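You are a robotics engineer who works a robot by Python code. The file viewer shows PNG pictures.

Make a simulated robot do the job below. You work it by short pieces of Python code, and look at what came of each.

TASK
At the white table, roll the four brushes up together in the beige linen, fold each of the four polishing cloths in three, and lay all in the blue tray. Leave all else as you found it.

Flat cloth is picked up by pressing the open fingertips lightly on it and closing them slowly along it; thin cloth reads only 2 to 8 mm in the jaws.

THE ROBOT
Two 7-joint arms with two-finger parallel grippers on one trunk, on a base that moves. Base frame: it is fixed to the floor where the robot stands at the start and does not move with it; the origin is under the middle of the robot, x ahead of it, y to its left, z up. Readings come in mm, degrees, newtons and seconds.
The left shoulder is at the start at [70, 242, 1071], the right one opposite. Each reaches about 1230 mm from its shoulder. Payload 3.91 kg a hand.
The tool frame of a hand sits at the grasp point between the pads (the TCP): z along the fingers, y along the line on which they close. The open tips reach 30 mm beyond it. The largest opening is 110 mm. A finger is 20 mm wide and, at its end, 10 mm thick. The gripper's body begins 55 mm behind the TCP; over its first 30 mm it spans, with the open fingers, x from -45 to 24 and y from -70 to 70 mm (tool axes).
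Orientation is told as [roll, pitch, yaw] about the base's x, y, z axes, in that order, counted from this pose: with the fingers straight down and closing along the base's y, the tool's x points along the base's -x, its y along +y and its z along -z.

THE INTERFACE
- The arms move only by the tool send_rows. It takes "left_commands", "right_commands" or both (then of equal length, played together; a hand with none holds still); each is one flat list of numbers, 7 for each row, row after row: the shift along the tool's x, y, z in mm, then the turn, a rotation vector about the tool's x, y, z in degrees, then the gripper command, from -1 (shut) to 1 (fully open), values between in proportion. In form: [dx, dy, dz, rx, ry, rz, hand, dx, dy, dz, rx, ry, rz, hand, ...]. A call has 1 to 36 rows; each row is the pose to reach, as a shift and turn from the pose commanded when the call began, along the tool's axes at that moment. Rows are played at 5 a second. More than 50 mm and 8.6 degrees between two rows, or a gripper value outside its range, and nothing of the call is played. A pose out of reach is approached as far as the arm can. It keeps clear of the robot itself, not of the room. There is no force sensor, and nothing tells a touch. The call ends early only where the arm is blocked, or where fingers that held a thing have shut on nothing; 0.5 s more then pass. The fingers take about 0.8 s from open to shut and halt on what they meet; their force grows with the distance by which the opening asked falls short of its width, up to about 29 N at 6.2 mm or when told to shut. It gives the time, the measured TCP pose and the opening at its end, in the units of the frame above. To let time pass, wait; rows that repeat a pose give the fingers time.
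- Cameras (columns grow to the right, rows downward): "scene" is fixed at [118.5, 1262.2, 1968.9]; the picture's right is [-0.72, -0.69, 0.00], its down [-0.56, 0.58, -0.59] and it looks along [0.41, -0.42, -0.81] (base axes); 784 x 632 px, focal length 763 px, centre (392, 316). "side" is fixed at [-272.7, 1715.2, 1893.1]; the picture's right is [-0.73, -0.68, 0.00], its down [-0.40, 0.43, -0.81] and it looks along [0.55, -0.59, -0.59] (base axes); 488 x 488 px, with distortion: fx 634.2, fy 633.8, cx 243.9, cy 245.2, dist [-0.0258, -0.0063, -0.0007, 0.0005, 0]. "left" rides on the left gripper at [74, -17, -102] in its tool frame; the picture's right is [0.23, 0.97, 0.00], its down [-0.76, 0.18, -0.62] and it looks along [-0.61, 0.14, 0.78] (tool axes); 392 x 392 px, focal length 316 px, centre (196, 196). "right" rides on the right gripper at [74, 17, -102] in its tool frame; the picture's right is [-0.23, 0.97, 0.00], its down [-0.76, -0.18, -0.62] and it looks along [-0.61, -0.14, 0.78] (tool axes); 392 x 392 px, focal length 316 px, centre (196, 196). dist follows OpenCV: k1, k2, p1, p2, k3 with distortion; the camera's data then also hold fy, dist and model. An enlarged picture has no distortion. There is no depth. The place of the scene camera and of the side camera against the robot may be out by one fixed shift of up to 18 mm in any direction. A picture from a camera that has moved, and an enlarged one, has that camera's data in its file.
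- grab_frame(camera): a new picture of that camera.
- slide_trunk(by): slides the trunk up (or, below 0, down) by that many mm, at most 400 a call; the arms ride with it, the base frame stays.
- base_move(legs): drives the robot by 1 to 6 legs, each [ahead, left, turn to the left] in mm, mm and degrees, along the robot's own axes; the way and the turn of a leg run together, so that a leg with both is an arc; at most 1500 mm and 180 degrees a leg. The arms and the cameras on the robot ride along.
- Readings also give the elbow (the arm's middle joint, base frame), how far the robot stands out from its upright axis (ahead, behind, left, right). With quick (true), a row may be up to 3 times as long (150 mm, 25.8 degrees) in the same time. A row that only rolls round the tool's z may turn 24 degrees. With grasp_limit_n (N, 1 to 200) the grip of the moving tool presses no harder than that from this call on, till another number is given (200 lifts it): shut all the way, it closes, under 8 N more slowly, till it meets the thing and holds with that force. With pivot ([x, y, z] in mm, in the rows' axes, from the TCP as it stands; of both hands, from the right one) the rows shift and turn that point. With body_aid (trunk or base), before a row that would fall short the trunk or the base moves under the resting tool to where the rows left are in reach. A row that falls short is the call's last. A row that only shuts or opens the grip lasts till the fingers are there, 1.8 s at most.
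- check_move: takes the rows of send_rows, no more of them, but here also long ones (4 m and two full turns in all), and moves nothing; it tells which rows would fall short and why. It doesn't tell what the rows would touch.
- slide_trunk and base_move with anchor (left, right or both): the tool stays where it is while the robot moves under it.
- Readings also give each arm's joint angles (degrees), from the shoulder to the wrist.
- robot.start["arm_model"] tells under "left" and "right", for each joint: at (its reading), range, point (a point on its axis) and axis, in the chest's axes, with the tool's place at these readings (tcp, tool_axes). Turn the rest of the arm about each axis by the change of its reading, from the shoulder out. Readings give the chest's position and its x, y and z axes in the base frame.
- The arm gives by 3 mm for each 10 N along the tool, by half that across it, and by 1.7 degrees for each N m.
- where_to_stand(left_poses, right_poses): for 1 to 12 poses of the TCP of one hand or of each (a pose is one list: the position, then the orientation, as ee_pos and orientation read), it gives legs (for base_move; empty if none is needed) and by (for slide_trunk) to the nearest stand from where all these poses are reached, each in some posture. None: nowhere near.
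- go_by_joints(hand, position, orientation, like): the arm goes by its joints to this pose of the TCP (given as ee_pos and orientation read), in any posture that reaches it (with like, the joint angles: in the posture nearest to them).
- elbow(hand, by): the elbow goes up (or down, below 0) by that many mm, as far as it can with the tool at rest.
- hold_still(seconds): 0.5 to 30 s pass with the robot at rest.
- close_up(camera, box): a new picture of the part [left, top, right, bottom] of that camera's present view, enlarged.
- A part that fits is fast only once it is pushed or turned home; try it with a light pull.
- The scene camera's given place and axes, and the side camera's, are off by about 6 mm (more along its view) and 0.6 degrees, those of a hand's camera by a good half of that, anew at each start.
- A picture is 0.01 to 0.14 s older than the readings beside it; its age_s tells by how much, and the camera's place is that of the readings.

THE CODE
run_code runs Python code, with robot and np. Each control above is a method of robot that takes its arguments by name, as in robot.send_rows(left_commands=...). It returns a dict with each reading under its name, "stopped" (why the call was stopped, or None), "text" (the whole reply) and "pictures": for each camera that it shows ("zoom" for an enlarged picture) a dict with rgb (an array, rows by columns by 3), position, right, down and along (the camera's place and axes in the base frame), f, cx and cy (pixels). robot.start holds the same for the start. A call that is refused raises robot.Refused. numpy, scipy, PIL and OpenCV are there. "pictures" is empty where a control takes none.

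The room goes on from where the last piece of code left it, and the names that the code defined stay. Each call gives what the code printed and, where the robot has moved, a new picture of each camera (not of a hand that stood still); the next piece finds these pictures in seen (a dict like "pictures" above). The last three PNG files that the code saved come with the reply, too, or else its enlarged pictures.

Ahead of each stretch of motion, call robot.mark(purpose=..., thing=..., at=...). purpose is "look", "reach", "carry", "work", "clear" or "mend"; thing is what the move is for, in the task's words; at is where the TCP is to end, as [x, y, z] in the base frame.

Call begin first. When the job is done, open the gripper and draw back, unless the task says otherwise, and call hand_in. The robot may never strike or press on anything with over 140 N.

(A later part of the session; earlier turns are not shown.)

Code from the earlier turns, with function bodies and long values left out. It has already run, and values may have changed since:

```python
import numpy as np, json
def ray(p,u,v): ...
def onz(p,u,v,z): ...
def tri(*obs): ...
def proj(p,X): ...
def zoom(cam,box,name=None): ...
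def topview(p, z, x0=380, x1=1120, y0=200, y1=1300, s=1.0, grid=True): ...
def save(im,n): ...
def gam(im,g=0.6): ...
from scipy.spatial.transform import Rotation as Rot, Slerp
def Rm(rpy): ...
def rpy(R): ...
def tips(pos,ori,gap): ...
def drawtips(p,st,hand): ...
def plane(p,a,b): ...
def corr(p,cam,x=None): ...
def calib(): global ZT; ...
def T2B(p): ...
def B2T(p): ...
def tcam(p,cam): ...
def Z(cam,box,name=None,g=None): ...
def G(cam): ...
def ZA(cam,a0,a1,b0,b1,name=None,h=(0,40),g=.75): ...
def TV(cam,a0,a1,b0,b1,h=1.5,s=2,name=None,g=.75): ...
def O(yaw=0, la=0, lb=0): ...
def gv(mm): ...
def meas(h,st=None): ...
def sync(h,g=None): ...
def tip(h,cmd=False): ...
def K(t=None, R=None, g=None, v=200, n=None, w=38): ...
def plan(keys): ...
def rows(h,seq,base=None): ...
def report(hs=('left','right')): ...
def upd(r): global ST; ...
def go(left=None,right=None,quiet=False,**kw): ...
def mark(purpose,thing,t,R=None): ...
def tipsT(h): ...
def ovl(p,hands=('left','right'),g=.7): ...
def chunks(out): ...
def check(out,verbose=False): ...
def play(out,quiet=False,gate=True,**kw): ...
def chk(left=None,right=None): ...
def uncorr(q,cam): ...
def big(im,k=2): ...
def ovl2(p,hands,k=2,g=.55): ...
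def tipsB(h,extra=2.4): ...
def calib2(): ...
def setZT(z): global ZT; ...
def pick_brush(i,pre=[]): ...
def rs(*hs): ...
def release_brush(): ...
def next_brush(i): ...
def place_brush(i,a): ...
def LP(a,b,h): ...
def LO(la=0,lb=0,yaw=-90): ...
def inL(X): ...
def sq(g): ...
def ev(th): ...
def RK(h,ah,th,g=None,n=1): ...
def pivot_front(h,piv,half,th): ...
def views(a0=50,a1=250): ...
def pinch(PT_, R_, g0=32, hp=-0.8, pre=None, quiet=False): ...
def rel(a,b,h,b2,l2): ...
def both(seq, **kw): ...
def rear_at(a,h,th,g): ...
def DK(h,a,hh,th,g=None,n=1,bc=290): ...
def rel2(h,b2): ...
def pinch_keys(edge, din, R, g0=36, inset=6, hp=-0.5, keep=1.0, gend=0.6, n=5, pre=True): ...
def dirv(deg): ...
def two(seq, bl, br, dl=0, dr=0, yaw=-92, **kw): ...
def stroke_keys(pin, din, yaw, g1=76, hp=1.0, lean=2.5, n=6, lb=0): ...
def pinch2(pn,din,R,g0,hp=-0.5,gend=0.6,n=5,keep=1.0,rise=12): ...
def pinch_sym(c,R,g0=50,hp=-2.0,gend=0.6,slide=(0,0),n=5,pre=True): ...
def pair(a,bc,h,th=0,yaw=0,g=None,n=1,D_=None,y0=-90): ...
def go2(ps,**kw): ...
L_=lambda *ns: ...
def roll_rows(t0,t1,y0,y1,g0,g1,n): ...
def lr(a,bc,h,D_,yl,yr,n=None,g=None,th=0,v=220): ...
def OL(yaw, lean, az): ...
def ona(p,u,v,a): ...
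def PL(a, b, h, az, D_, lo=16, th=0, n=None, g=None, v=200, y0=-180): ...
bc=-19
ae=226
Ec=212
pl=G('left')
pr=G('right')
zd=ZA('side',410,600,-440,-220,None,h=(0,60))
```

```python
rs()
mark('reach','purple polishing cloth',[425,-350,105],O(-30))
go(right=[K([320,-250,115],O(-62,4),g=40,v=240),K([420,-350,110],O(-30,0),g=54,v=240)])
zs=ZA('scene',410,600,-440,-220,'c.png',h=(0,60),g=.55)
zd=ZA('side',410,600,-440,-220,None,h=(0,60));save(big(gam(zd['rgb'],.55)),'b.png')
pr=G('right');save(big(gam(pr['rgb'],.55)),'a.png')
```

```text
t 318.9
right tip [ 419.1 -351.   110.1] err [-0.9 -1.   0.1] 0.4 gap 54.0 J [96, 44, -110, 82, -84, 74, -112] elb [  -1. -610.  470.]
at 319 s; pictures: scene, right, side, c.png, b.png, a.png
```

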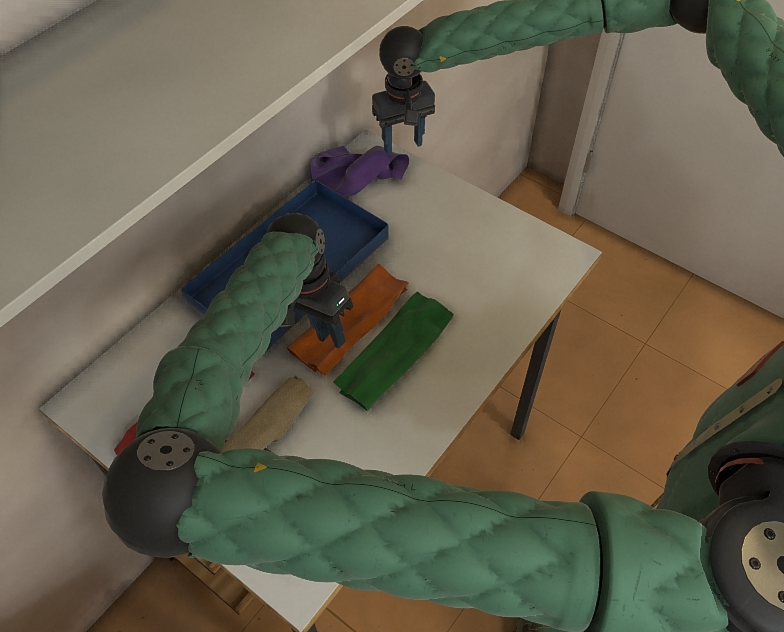

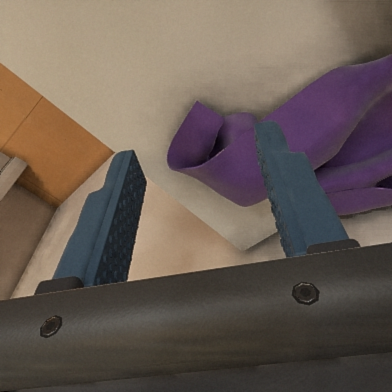

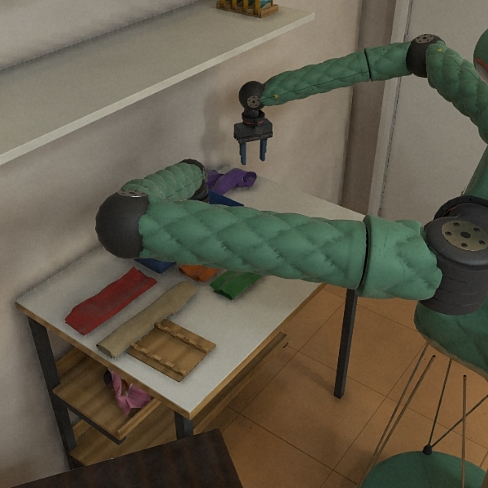

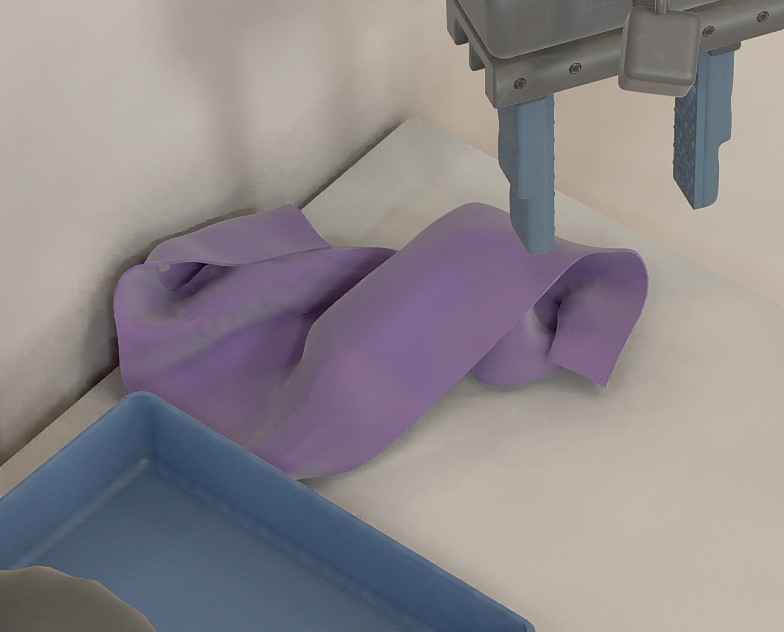

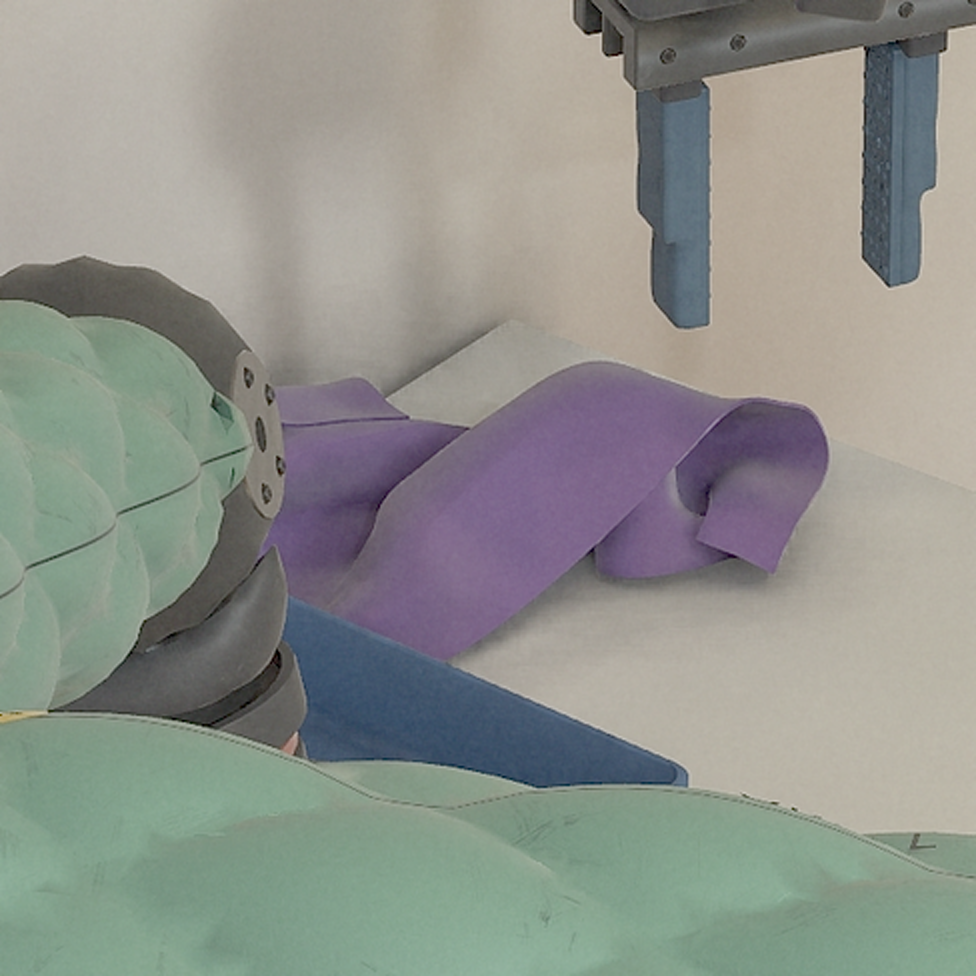

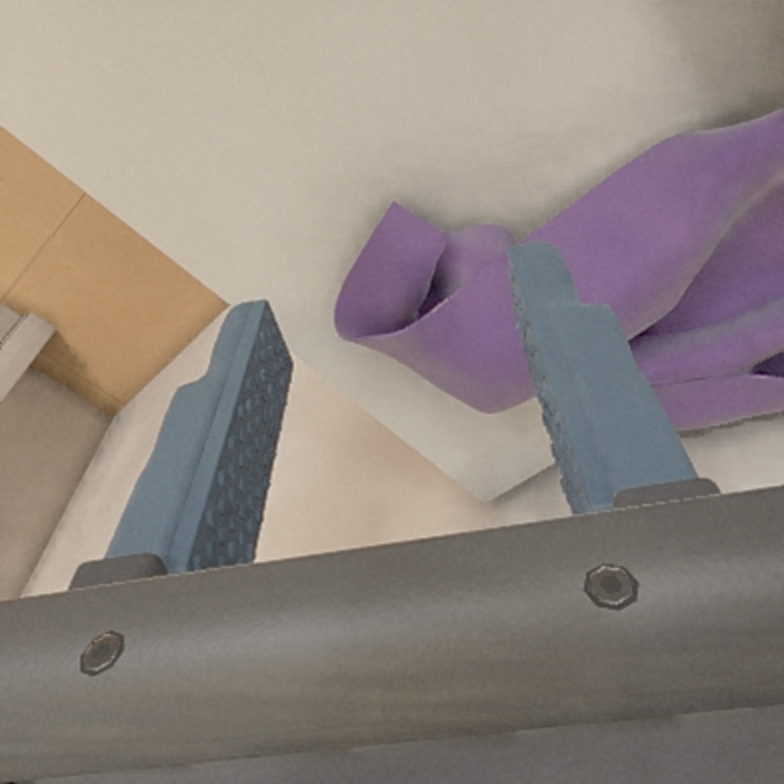

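```python
z1=ZA('scene',420,490,-410,-330,'a.png',h=(0,60),g=.55)
z2=ZA('side',420,490,-410,-330,None,h=(0,60));save(gam(z2['rgb'],.55),'b.png')
z3=Z('right',[150,85,280,215],None);save(big(gam(z3['rgb'],.55)),'c.png')
print('C1',tri((zs,606,387),(zd,775/2,572/2),(pr,394/2,202/2)))
print('P',tri((zs,547,360),(zd,697/2,540/2),(pr,447/2,235/2)))
```

```text
C1 (array([ 428. , -359.6,    9.6]), [0.1, 0.3, 0.4])
P (array([ 450.1, -351.7,   16.6]), [0.7, 0.1, 0.7])
at 319 s; pictures: a.png, b.png, c.png
```

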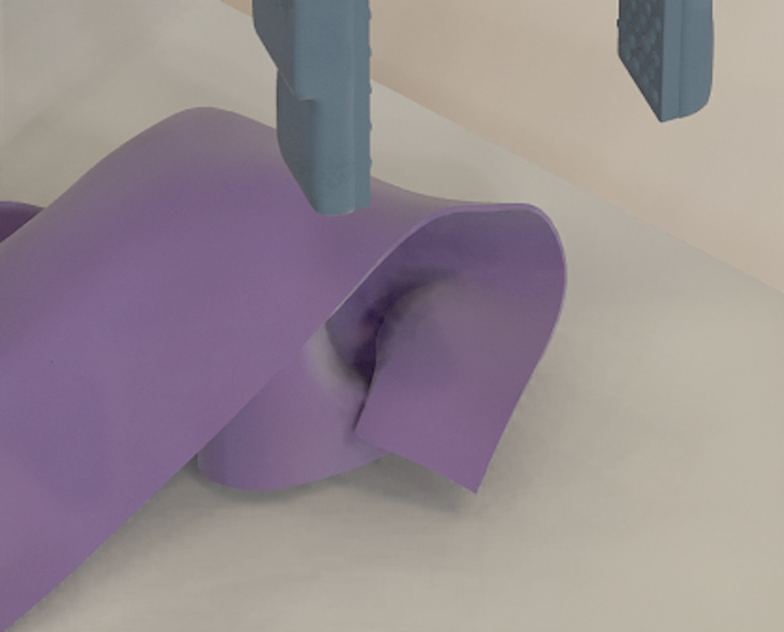

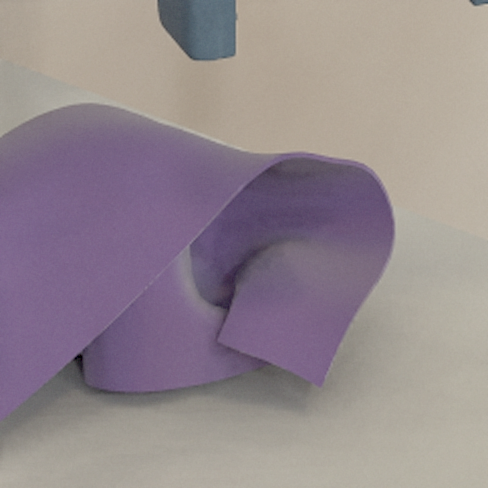

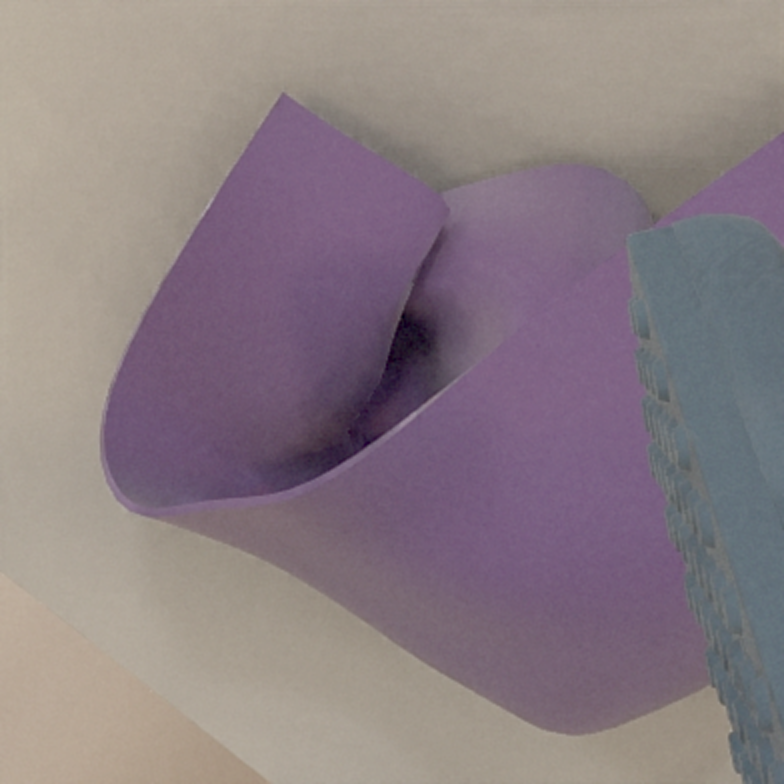

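```python
def dens(P,st=1.0):
    P=np.array(P,float);out=[]
    for p,q in zip(P[:-1],P[1:]):
        n=max(2,int(np.linalg.norm(q-p)/st));out+=list(np.linspace(p,q,n,endpoint=False))
    return np.array(out+[P[-1]])
def curve3(pa,A,pb,B):
    B=dens(B,1.0);res=[]
    for u,v in A:
        o,d=ray(pa,u,v);e=[];X=[]
        for uu,vv in B:
            o2,d2=ray(pb,uu,vv);n=np.cross(d,d2);n/=np.linalg.norm(n);e.append((o2-o)@n)
        e=np.array(e);idx=list(np.where(e[:-1]*e[1:]<=0)[0]) or [np.argmin(abs(e))]
        res.append([tri((pa,u,v),(pb,*B[i]))[0].round(0) for i in idx])
    return res
A=[(476,492),(500,435),(525,390),(548,345),(563,300),(566,265),(558,230),(540,210),(520,206),(480,208),(440,213),(410,232),(380,262),(340,305),(280,368),(200,453),(100,545)]
B=np.array([(283,93),(245,150),(205,213),(160,285),(125,355),(104,420),(103,465),(115,498),(140,513),(200,508),(270,498),(320,480),(390,435),(460,378),(520,322),(630,250),(784,135)])/2
for a,r in zip(A,curve3(z1,A,z3,B)): print(a,r)
print('inner',tri((z1,385,315),(z3,365/2,410/2)), 'top',tri((z1,200,108),(z3,575/2,733/2)))
```

```text
(476, 492) [array([ 539., -510., -172.])]
(500, 435) [array([ 427., -365.,   21.]), array([ 517., -488., -125.])]
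(525, 390) [array([ 430., -377.,   21.]), array([ 496., -467.,  -85.])]
(548, 345) [array([ 434., -389.,   21.]), array([ 472., -442.,  -40.])]
(563, 300) [array([ 442., -404.,   17.]), array([ 446., -410.,   10.])]
(566, 265) [array([ 436., -398.,   34.]), array([ 436., -398.,   33.])]
(558, 230) [array([ 415., -366.,   77.]), array([ 442., -403.,   35.])]
(540, 210) [array([ 402., -342.,  107.]), array([ 446., -402.,   39.])]
(520, 206) [array([ 447., -398.,   42.])]
(480, 208) [array([ 450., -390.,   46.])]
(440, 213) [array([ 452., -380.,   51.])]
(410, 232) [array([ 454., -372.,   51.])]
(380, 262) [array([ 457., -368.,   45.])]
(340, 305) [array([ 459., -358.,   40.])]
(280, 368) [array([ 463., -344.,   33.])]
(200, 453) [array([ 473., -333.,   14.])]
(100, 545) [array([ 484., -318.,   -6.])]
inner (array([ 464. , -378.3,   19.8]), [0.1, 0.1]) top (array([ 511.5, -383.2,   41.8]), [0.0, 0.0])
at 319 s; pictures: none, as the robot has not moved
```

```python
Rz=lambda d:Rot.from_euler('z',d,degrees=True).as_matrix()
RP=Rz(10)@O(-90,-52);u=np.r_[dirv(10),0] if len(dirv(10))==2 else np.array(dirv(10))
T=np.array([448,-373.5,17.5])
mark('reach','purple polishing cloth',T,RP)
go(right=[K(T-u*50+[0,0,42],Rz(10)@O(-78,-40),g=26),K(T-u*36+[0,0,3],RP,g=20)])
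pr=G('right');save(big(gam(pr['rgb'],.55)),'a.png')
z1=ZA('scene',380,490,-410,-330,'b.png',h=(0,60),g=.55)
```

```text
t 321.9
right tip [ 411.6 -380.9   21.8] err [-0.9 -1.2  1.2] 0.2 gap 19.0 J [73, 60, -98, 101, -157, 35, -20] elb [-125. -710.  348.]
at 322 s; pictures: scene, right, side, a.png, b.png
```

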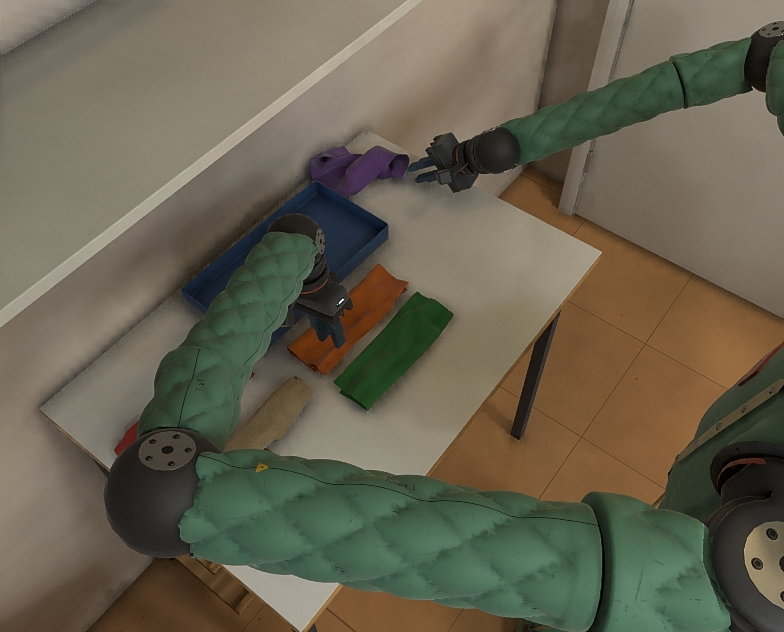

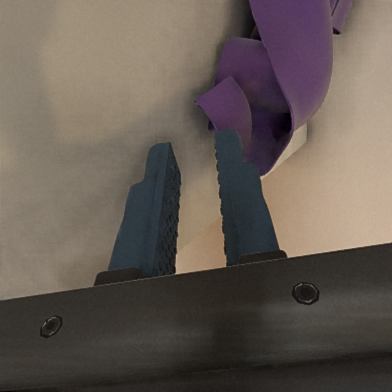

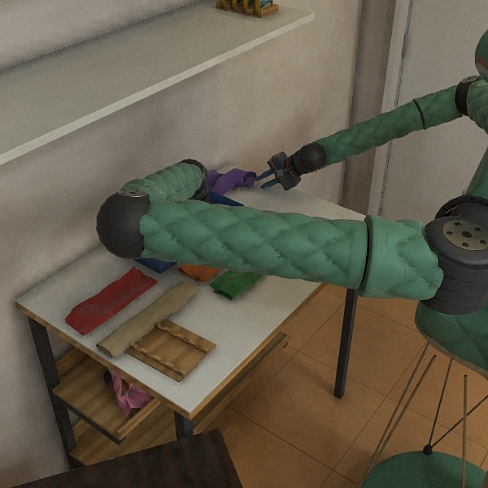

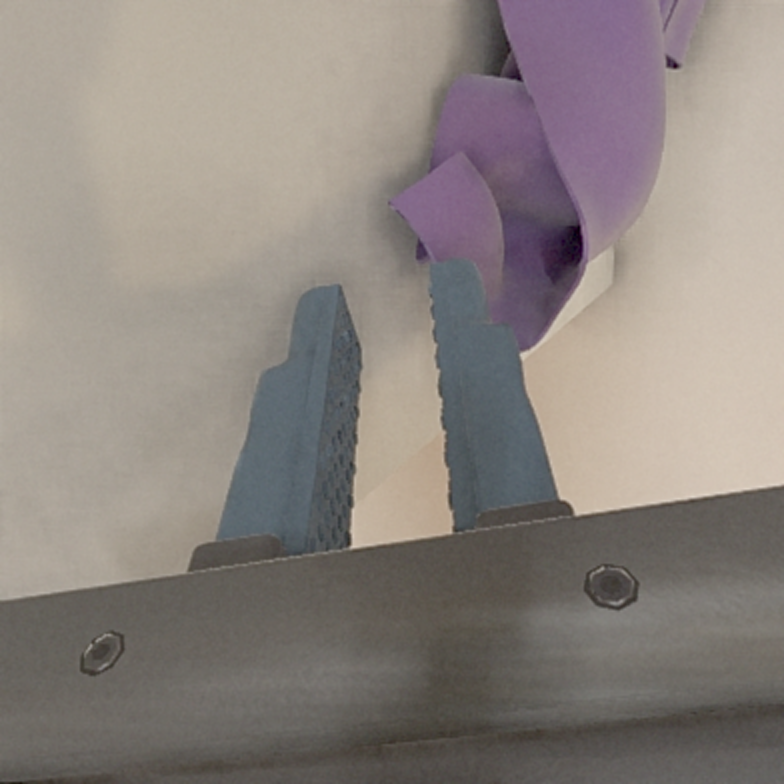

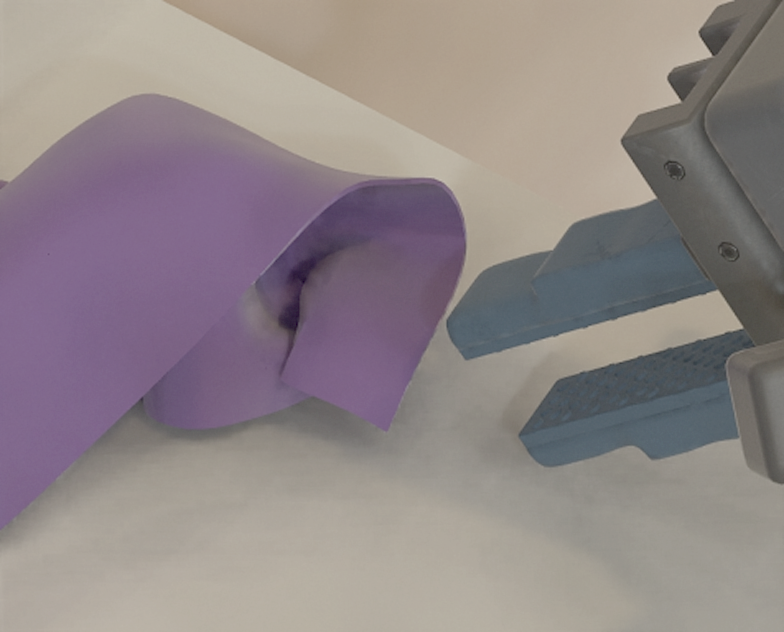

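```python
T=np.array([448,-372,17.0])
go(right=[K(T-u*20+[0,0,0],n=1),K(T-u*4,n=2),K(T,g=14,n=1),K(T+[1,0,1],g=7,n=1),K(T+[1,0,2],g=0.6,n=1),K(n=2)])
pr=G('right');save(big(gam(pr['rgb'],.55)),'a.png')
z1=ZA('scene',380,490,-410,-330,'b.png',h=(0,60),g=.55)
```

```text
t 324.1
right tip [ 448.9 -372.8   19.2] err [-0.2 -0.7  0.1] 0.2 gap 2.0 J [73, 56, -98, 96, -154, 33, -22] elb [ -99. -690.  344.]
at 324 s; pictures: scene, right, side, a.png, b.png
```

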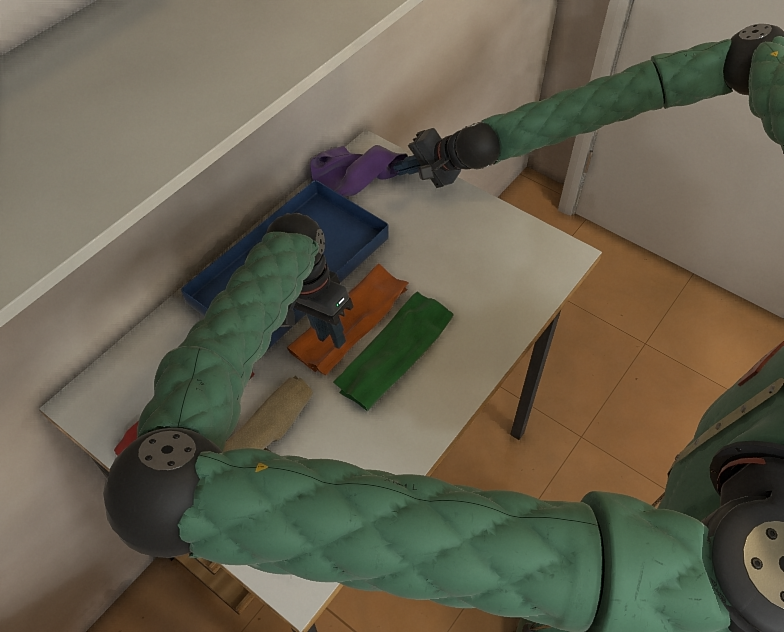

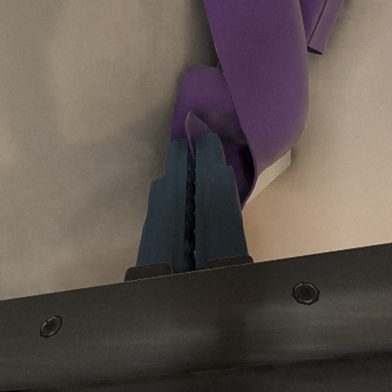

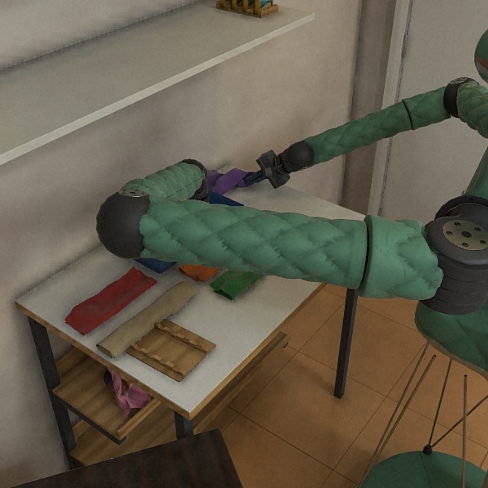

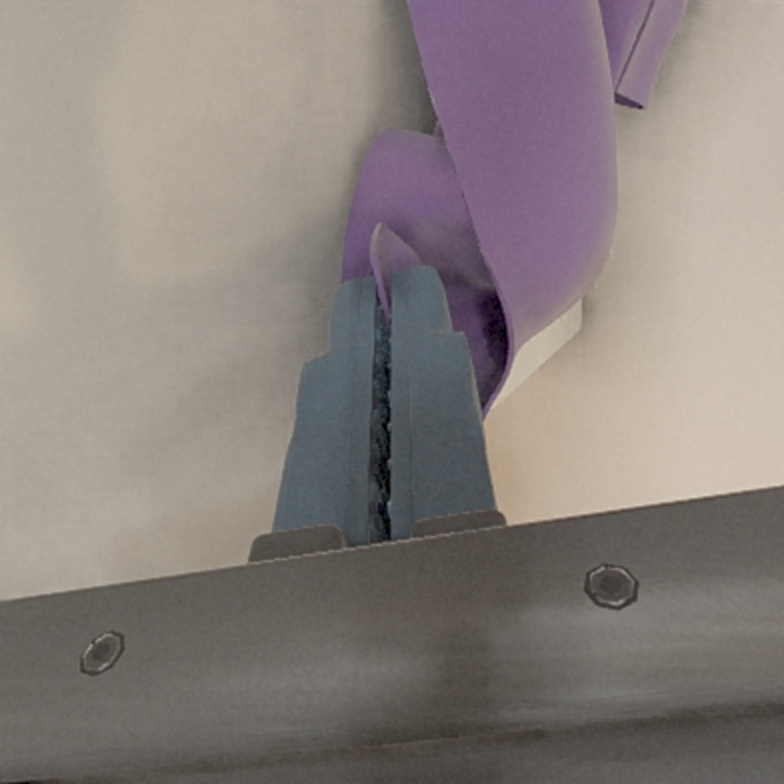

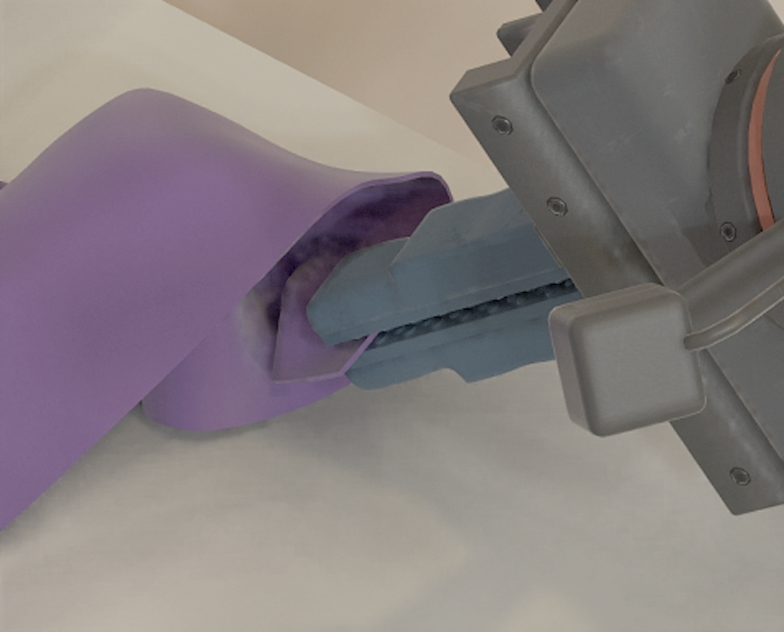

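```python
mark('work','purple polishing cloth',[190,-310,335],O(-180))
go(right=[K([425,-376,36],n=1),K([385,-378,75],Rz(5)@O(-90,-44)),K([320,-362,150],O(-115,-28)),K([245,-335,235],O(-150,-12)),K([200,-315,305],O(-172,-3)),K([190,-310,330],O(-180),n=2),K(n=2)])
pr=G('right');save(big(gam(pr['rgb'],.55)),'a.png')
zs=ZA('scene',120,300,-390,-230,'c.png',h=(0,340),g=.55)
zd=ZA('side',120,300,-390,-230,None,h=(0,340));save(big(gam(zd['rgb'],.55)),'b.png')
```

```text
t 328.6
right tip [ 189.1 -310.6  330.6] err [-0.8 -0.6  0.6] 0.2 gap 2.0 J [97, 60, -85, 118, -83, 98, 59] elb [-113. -711.  484.]
at 330 s; pictures: scene, right, side, a.png, c.png, b.png
```

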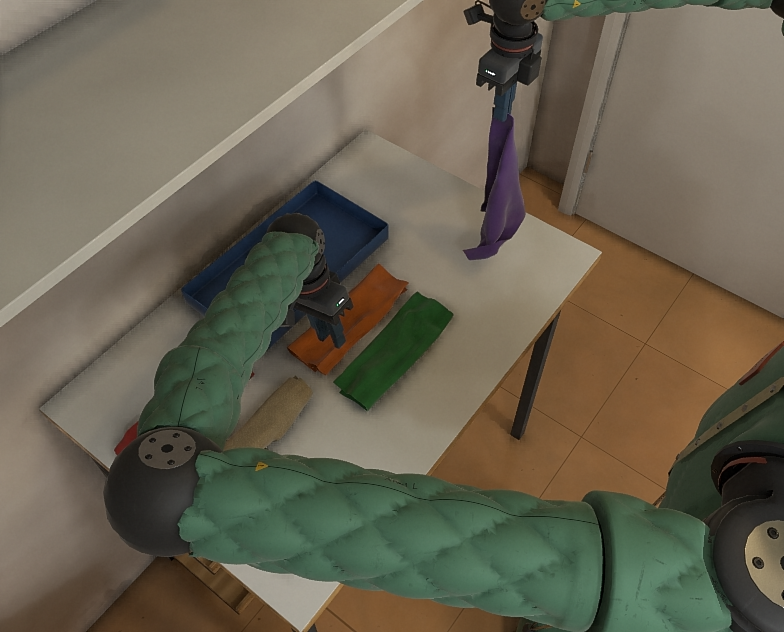

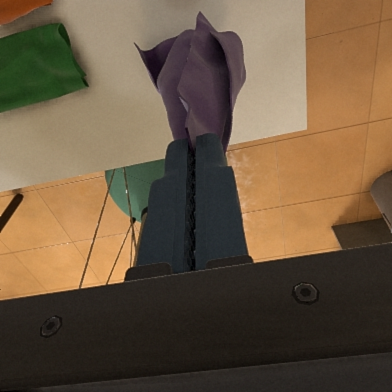

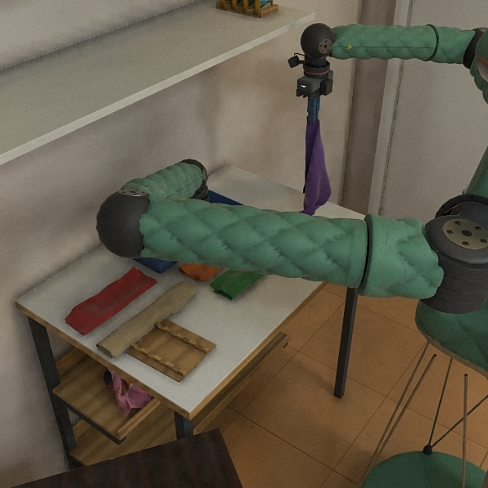

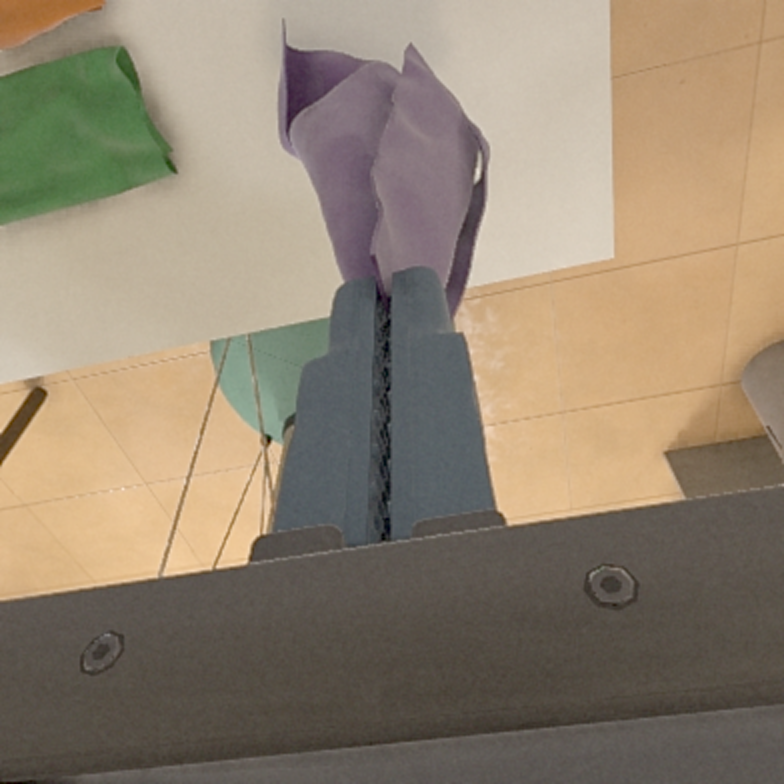

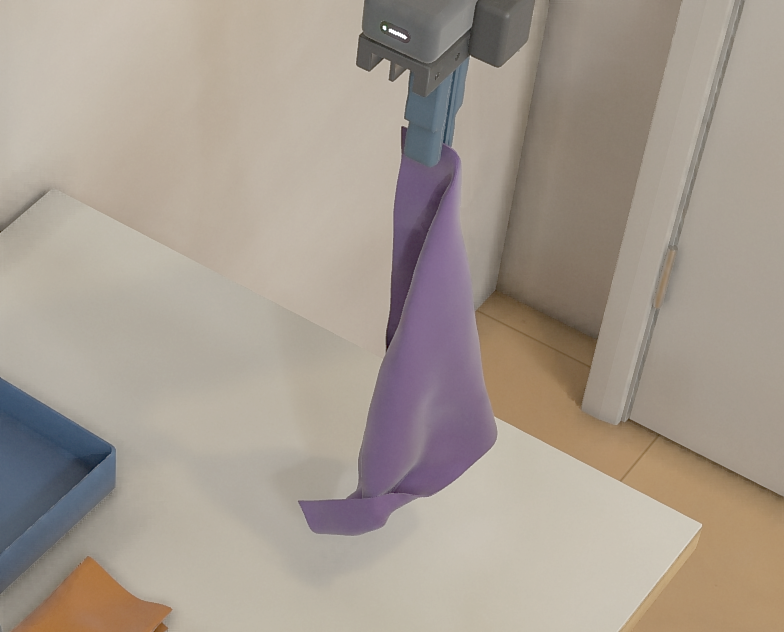

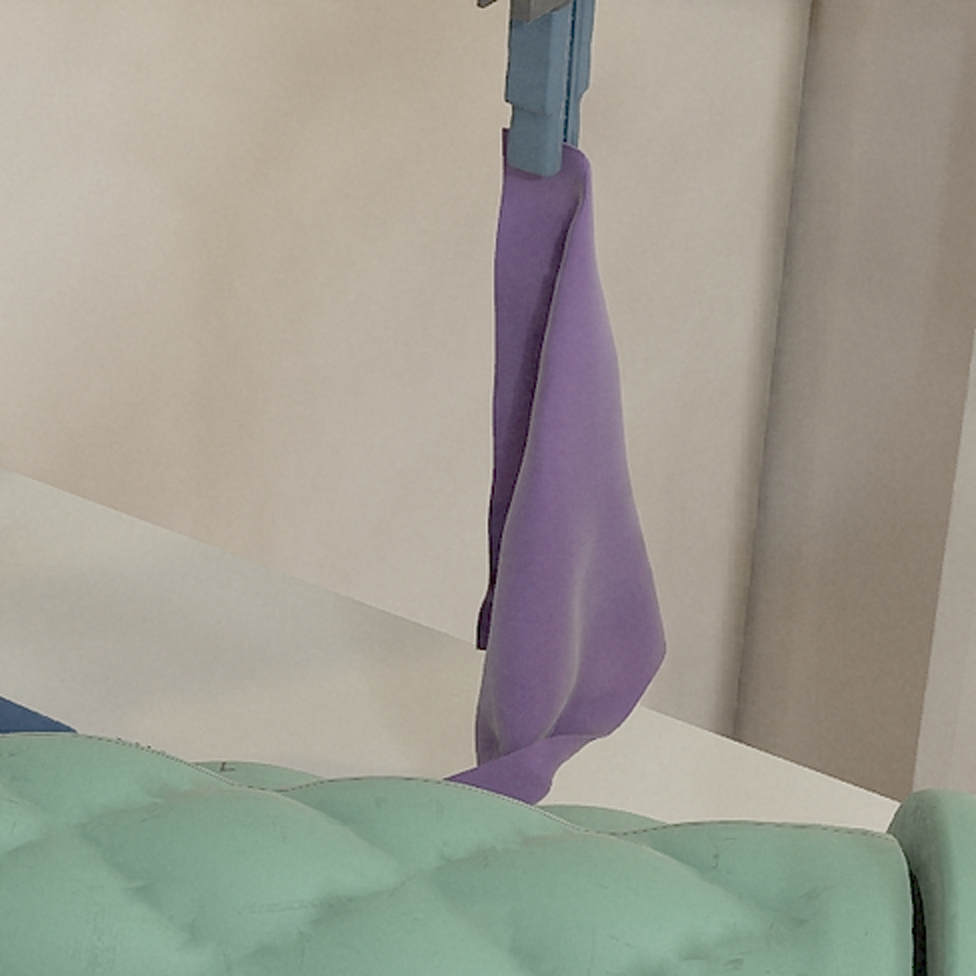

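```python
import time
time.sleep(2)
pr=G('right');zr=Z('right',[110,0,290,180]);save(big(gam(zr['rgb'],.5)),'a.png')
zs=ZA('scene',140,260,-370,-240,'c.png',h=(20,200),g=.5)
zd=ZA('side',140,260,-370,-240,None,h=(20,200));save(big(gam(zd['rgb'],.5)),'b.png')
```

```text
at 333 s; pictures: a.png, c.png, b.png
```

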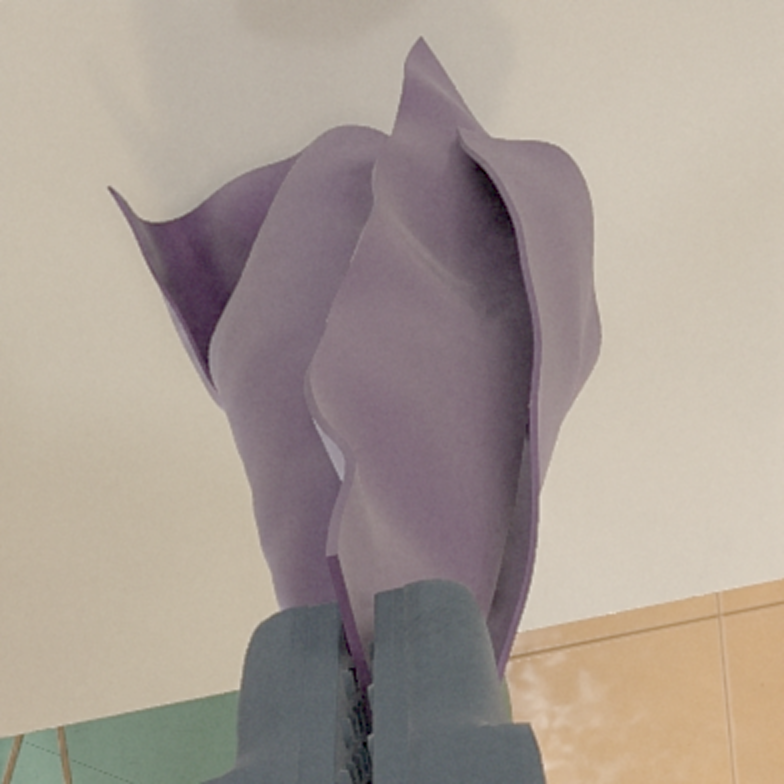

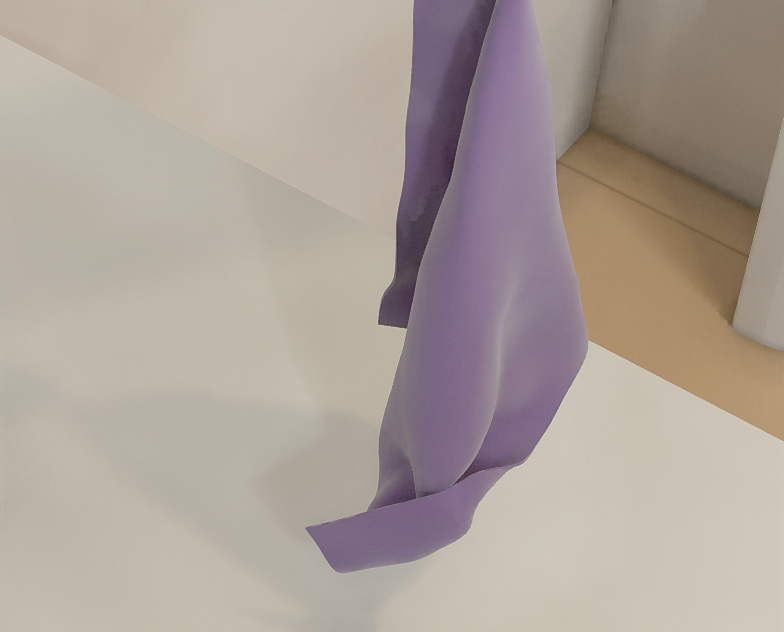

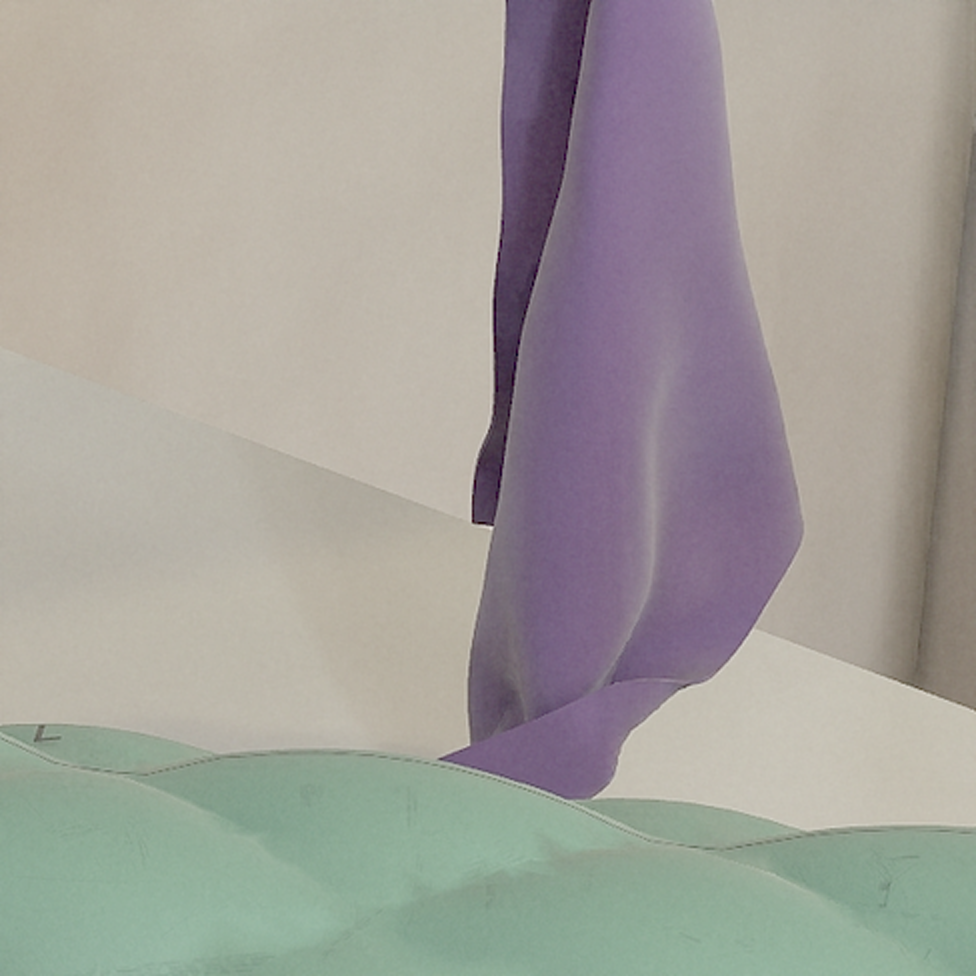

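```python
print('C3',tri((zs,306,528),(zr,109/2,187/2)))
print('C4',tri((zs,378,324),(zr,421/2,37/2),(zd,472/2,522/2)), tri((zs,378,324),(zd,472/2,522/2)))
print('R',tri((zs,587,350),(zd,803/2,535/2)))
print('k',tri((zs,525,462),(zd,700/2,683/2)))
for h in (80,100,120,140): print(h,onz(zr,458/2,128/2,h).round(0),onz(zr,421/2,37/2,h).round(0))
```

```text
C3 (array([ 190.2, -239.1,   52.2]), [1.8, 1.8])
C4 (array([ 213.8, -326.9,   84.9]), [1.4, 2.7, 2.2]) (array([ 211.6, -320.4,   89.9]), [0.6, 0.6])
R (array([ 131.5, -349.3,  101.4]), [1.0, 1.0])
k (array([ 124.8, -292.3,   89.1]), [2.3, 2.3])
80 [ 190. -334.   80.] [ 211. -329.   80.]
100 [ 194. -333.  100.] [ 214. -329.  100.]
120 [ 198. -333.  120.] [ 217. -329.  120.]
140 [ 202. -333.  140.] [ 219. -329.  140.]
at 333 s; pictures: none, as the robot has not moved
```

```python
RL=O(-90,0,58)
mark('reach','purple polishing cloth',[204,-225,125],RL)
kl=[K([232,-40,110],O(-90,6,25),g=36,n=7),K([210,-200,135],RL,g=42,n=8),K(n=1)]
kr=[K([190,-312,330],O(-130)),K([190,-314,330],O(-90)),K(n=1)]
go(left=kl,right=kr)
time.sleep(2)
pl=G('left');save(big(gam(pl['rgb'],.5)),'a.png')
pr=G('right');zr=Z('right',[110,0,290,180]);save(big(gam(zr['rgb'],.5)),'b.png')
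zs=ZA('scene',140,260,-370,-240,'c.png',h=(20,200),g=.5)
```

```text
t 336.6
left tip [ 211.2 -200.8  136.1] err [ 1.1 -0.7  1.1] 0.3 gap 41.7 J [78, 30, -96, 106, 100, -26, -29] elb [ 58. 462. 340.]
right tip [ 188.9 -313.9  329.9] err [-1.1  0.1 -0.1] 0.1 gap 2.0 J [95, 60, -83, 118, -83, 99, -32] elb [-113. -712.  474.]
at 339 s; pictures: scene, right, left, side, a.png, b.png, c.png
```

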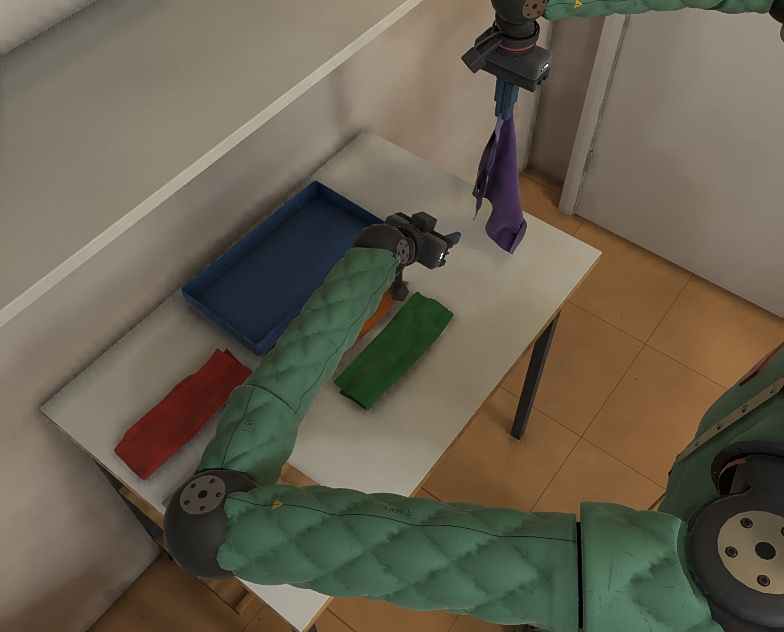

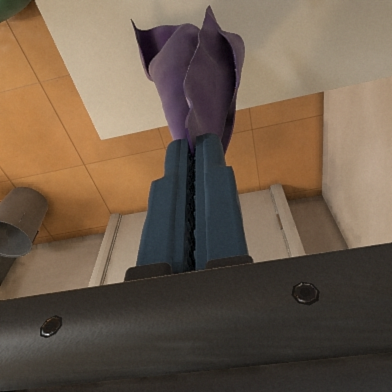

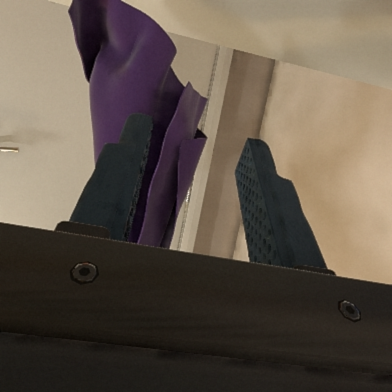

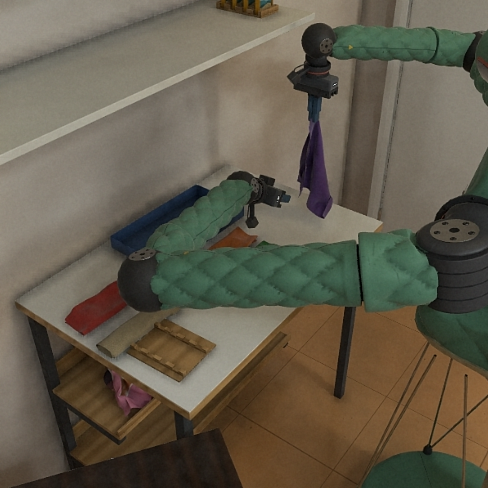

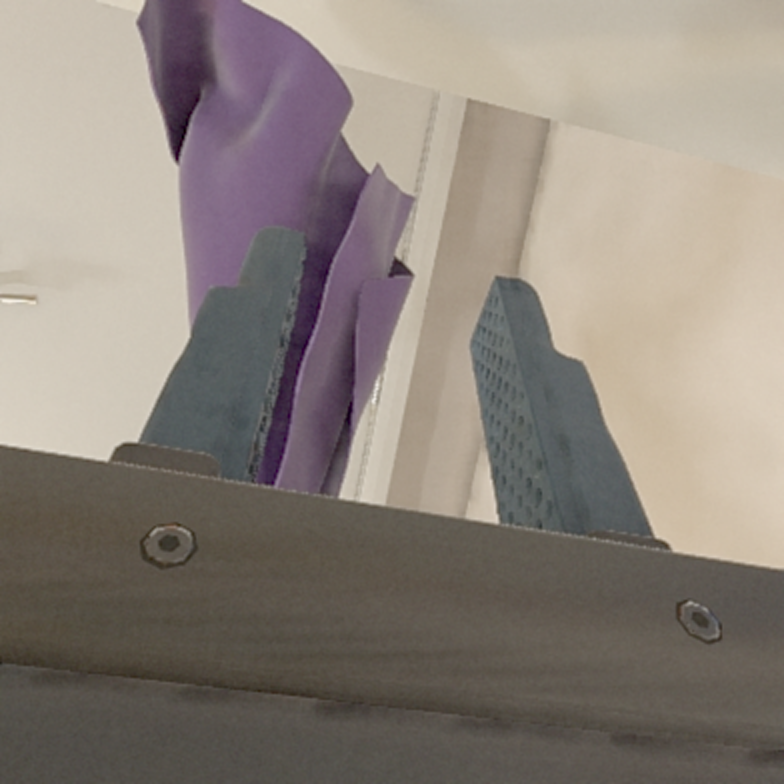

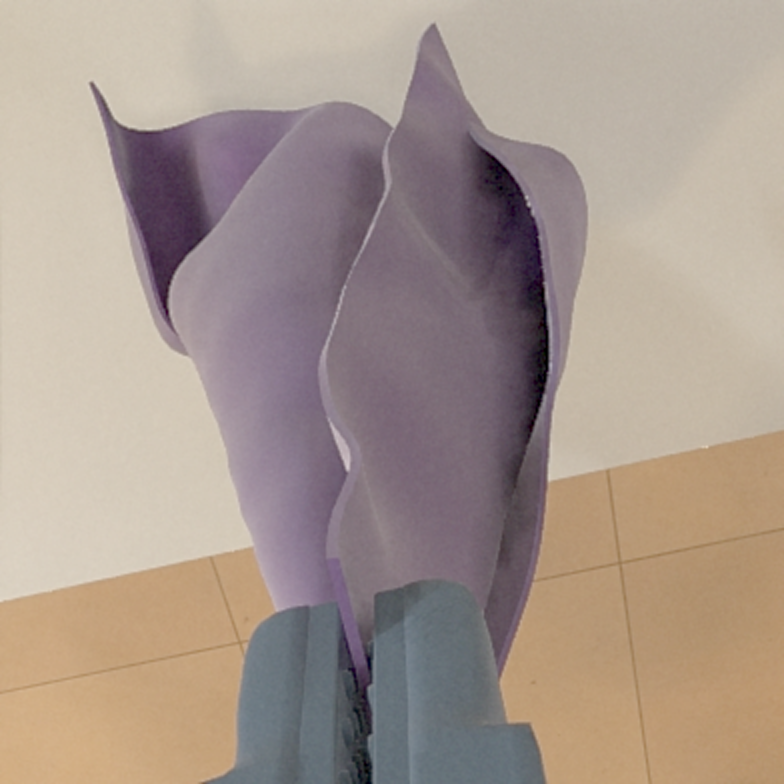

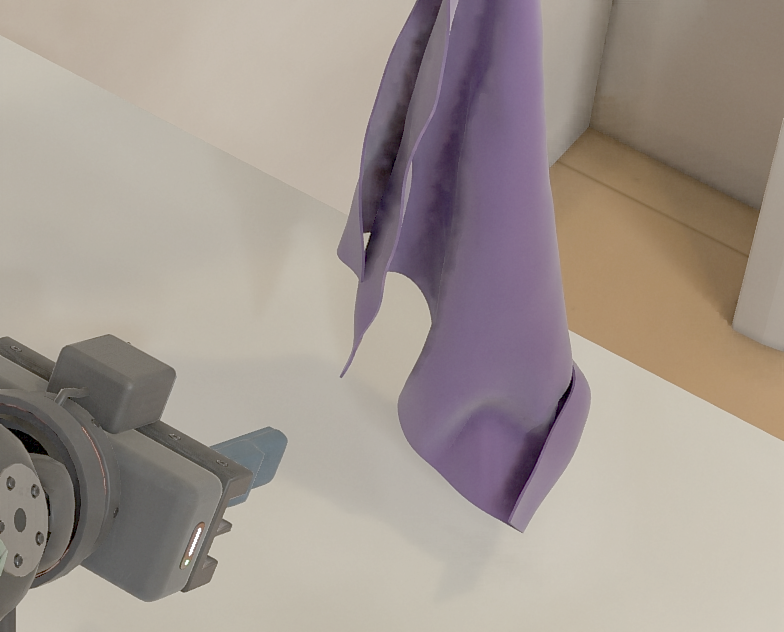

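```python
print('C4',tri((zs,341,378),(pl,378/2,165/2),(zr,435/2,22/2)))
print('C2',tri((zs,362,281),(pl,360/2,280/2),(zr,470/2,122/2)))
print('low edge',tri((zs,338,255),(pl,413/2,275/2)))
ims=[]
for i in range(4):
    z=Z('left',[140,50,250,190]);ims.append(gam(z['rgb'],.5));time.sleep(.25)
save(np.hstack(ims),'a.png')
zs=ZA('scene',180,230,-320,-260,'c.png',h=(70,140),g=.5)
```

```text
C4 (array([ 208.1, -288.1,   88. ]), [0.7, 0.5, 1.1])
C2 (array([ 211.2, -302.6,  129. ]), [0.4, 1.3, 1.2])
low edge (array([ 231.5, -316.2,  121.4]), [0.5, 0.5])
at 339 s; pictures: a.png, c.png
```

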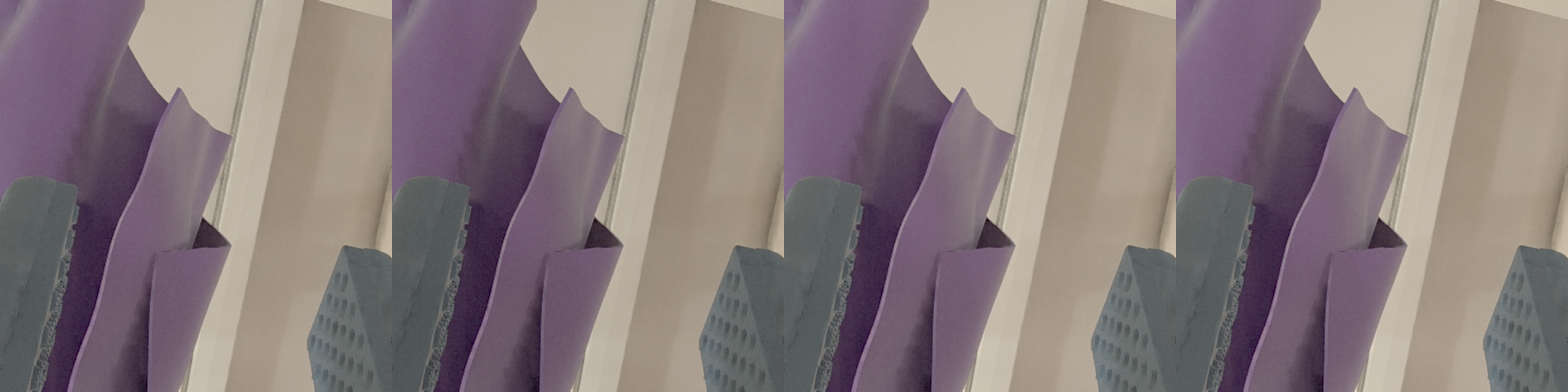

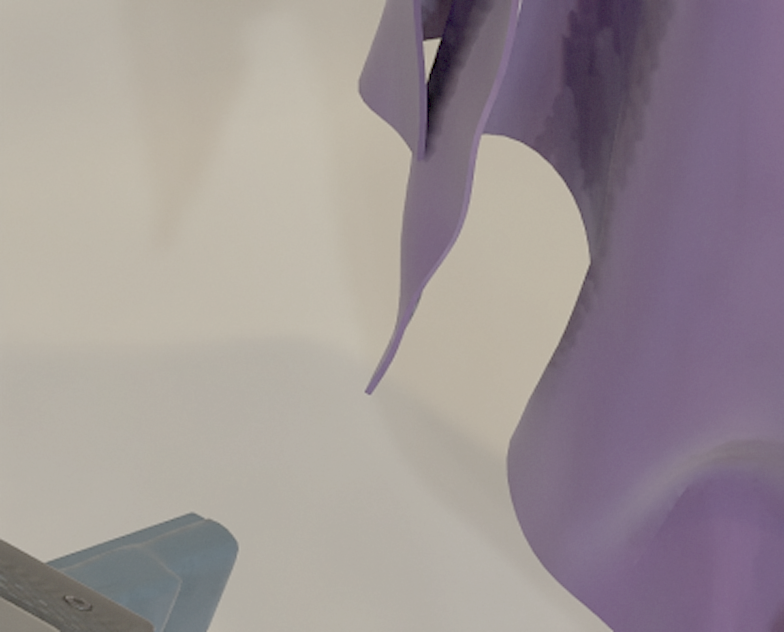

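```python
RL=Rz(10)@O(-90,0,60);T=np.array([211.,-307,95]);zf=RL[:,2]
mark('reach','purple polishing cloth',T,RL)
go(left=[K(T-zf*45,RL,g=34,n=3),K(T-zf*18,g=30,n=1),K(T-zf*3,g=26,n=1),K(T-zf*1,g=16,n=1),K(T,g=7,n=1),K(T+[0,0,1],g=0.6,n=1),K(n=2)])
pl=G('left');save(big(gam(pl['rgb'],.5)),'a.png')
zs=ZA('scene',150,250,-340,-240,'c.png',h=(50,160),g=.5)
```

```text
t 341.2
left tip [ 211.9 -306.9   97.5] err [0.8 0.1 1.5] 0.3 gap 0.0 J [75, 19, -97, 102, 62, -21, 13] elb [ 85. 369. 304.]
at 342 s; pictures: scene, left, side, a.png, c.png
```

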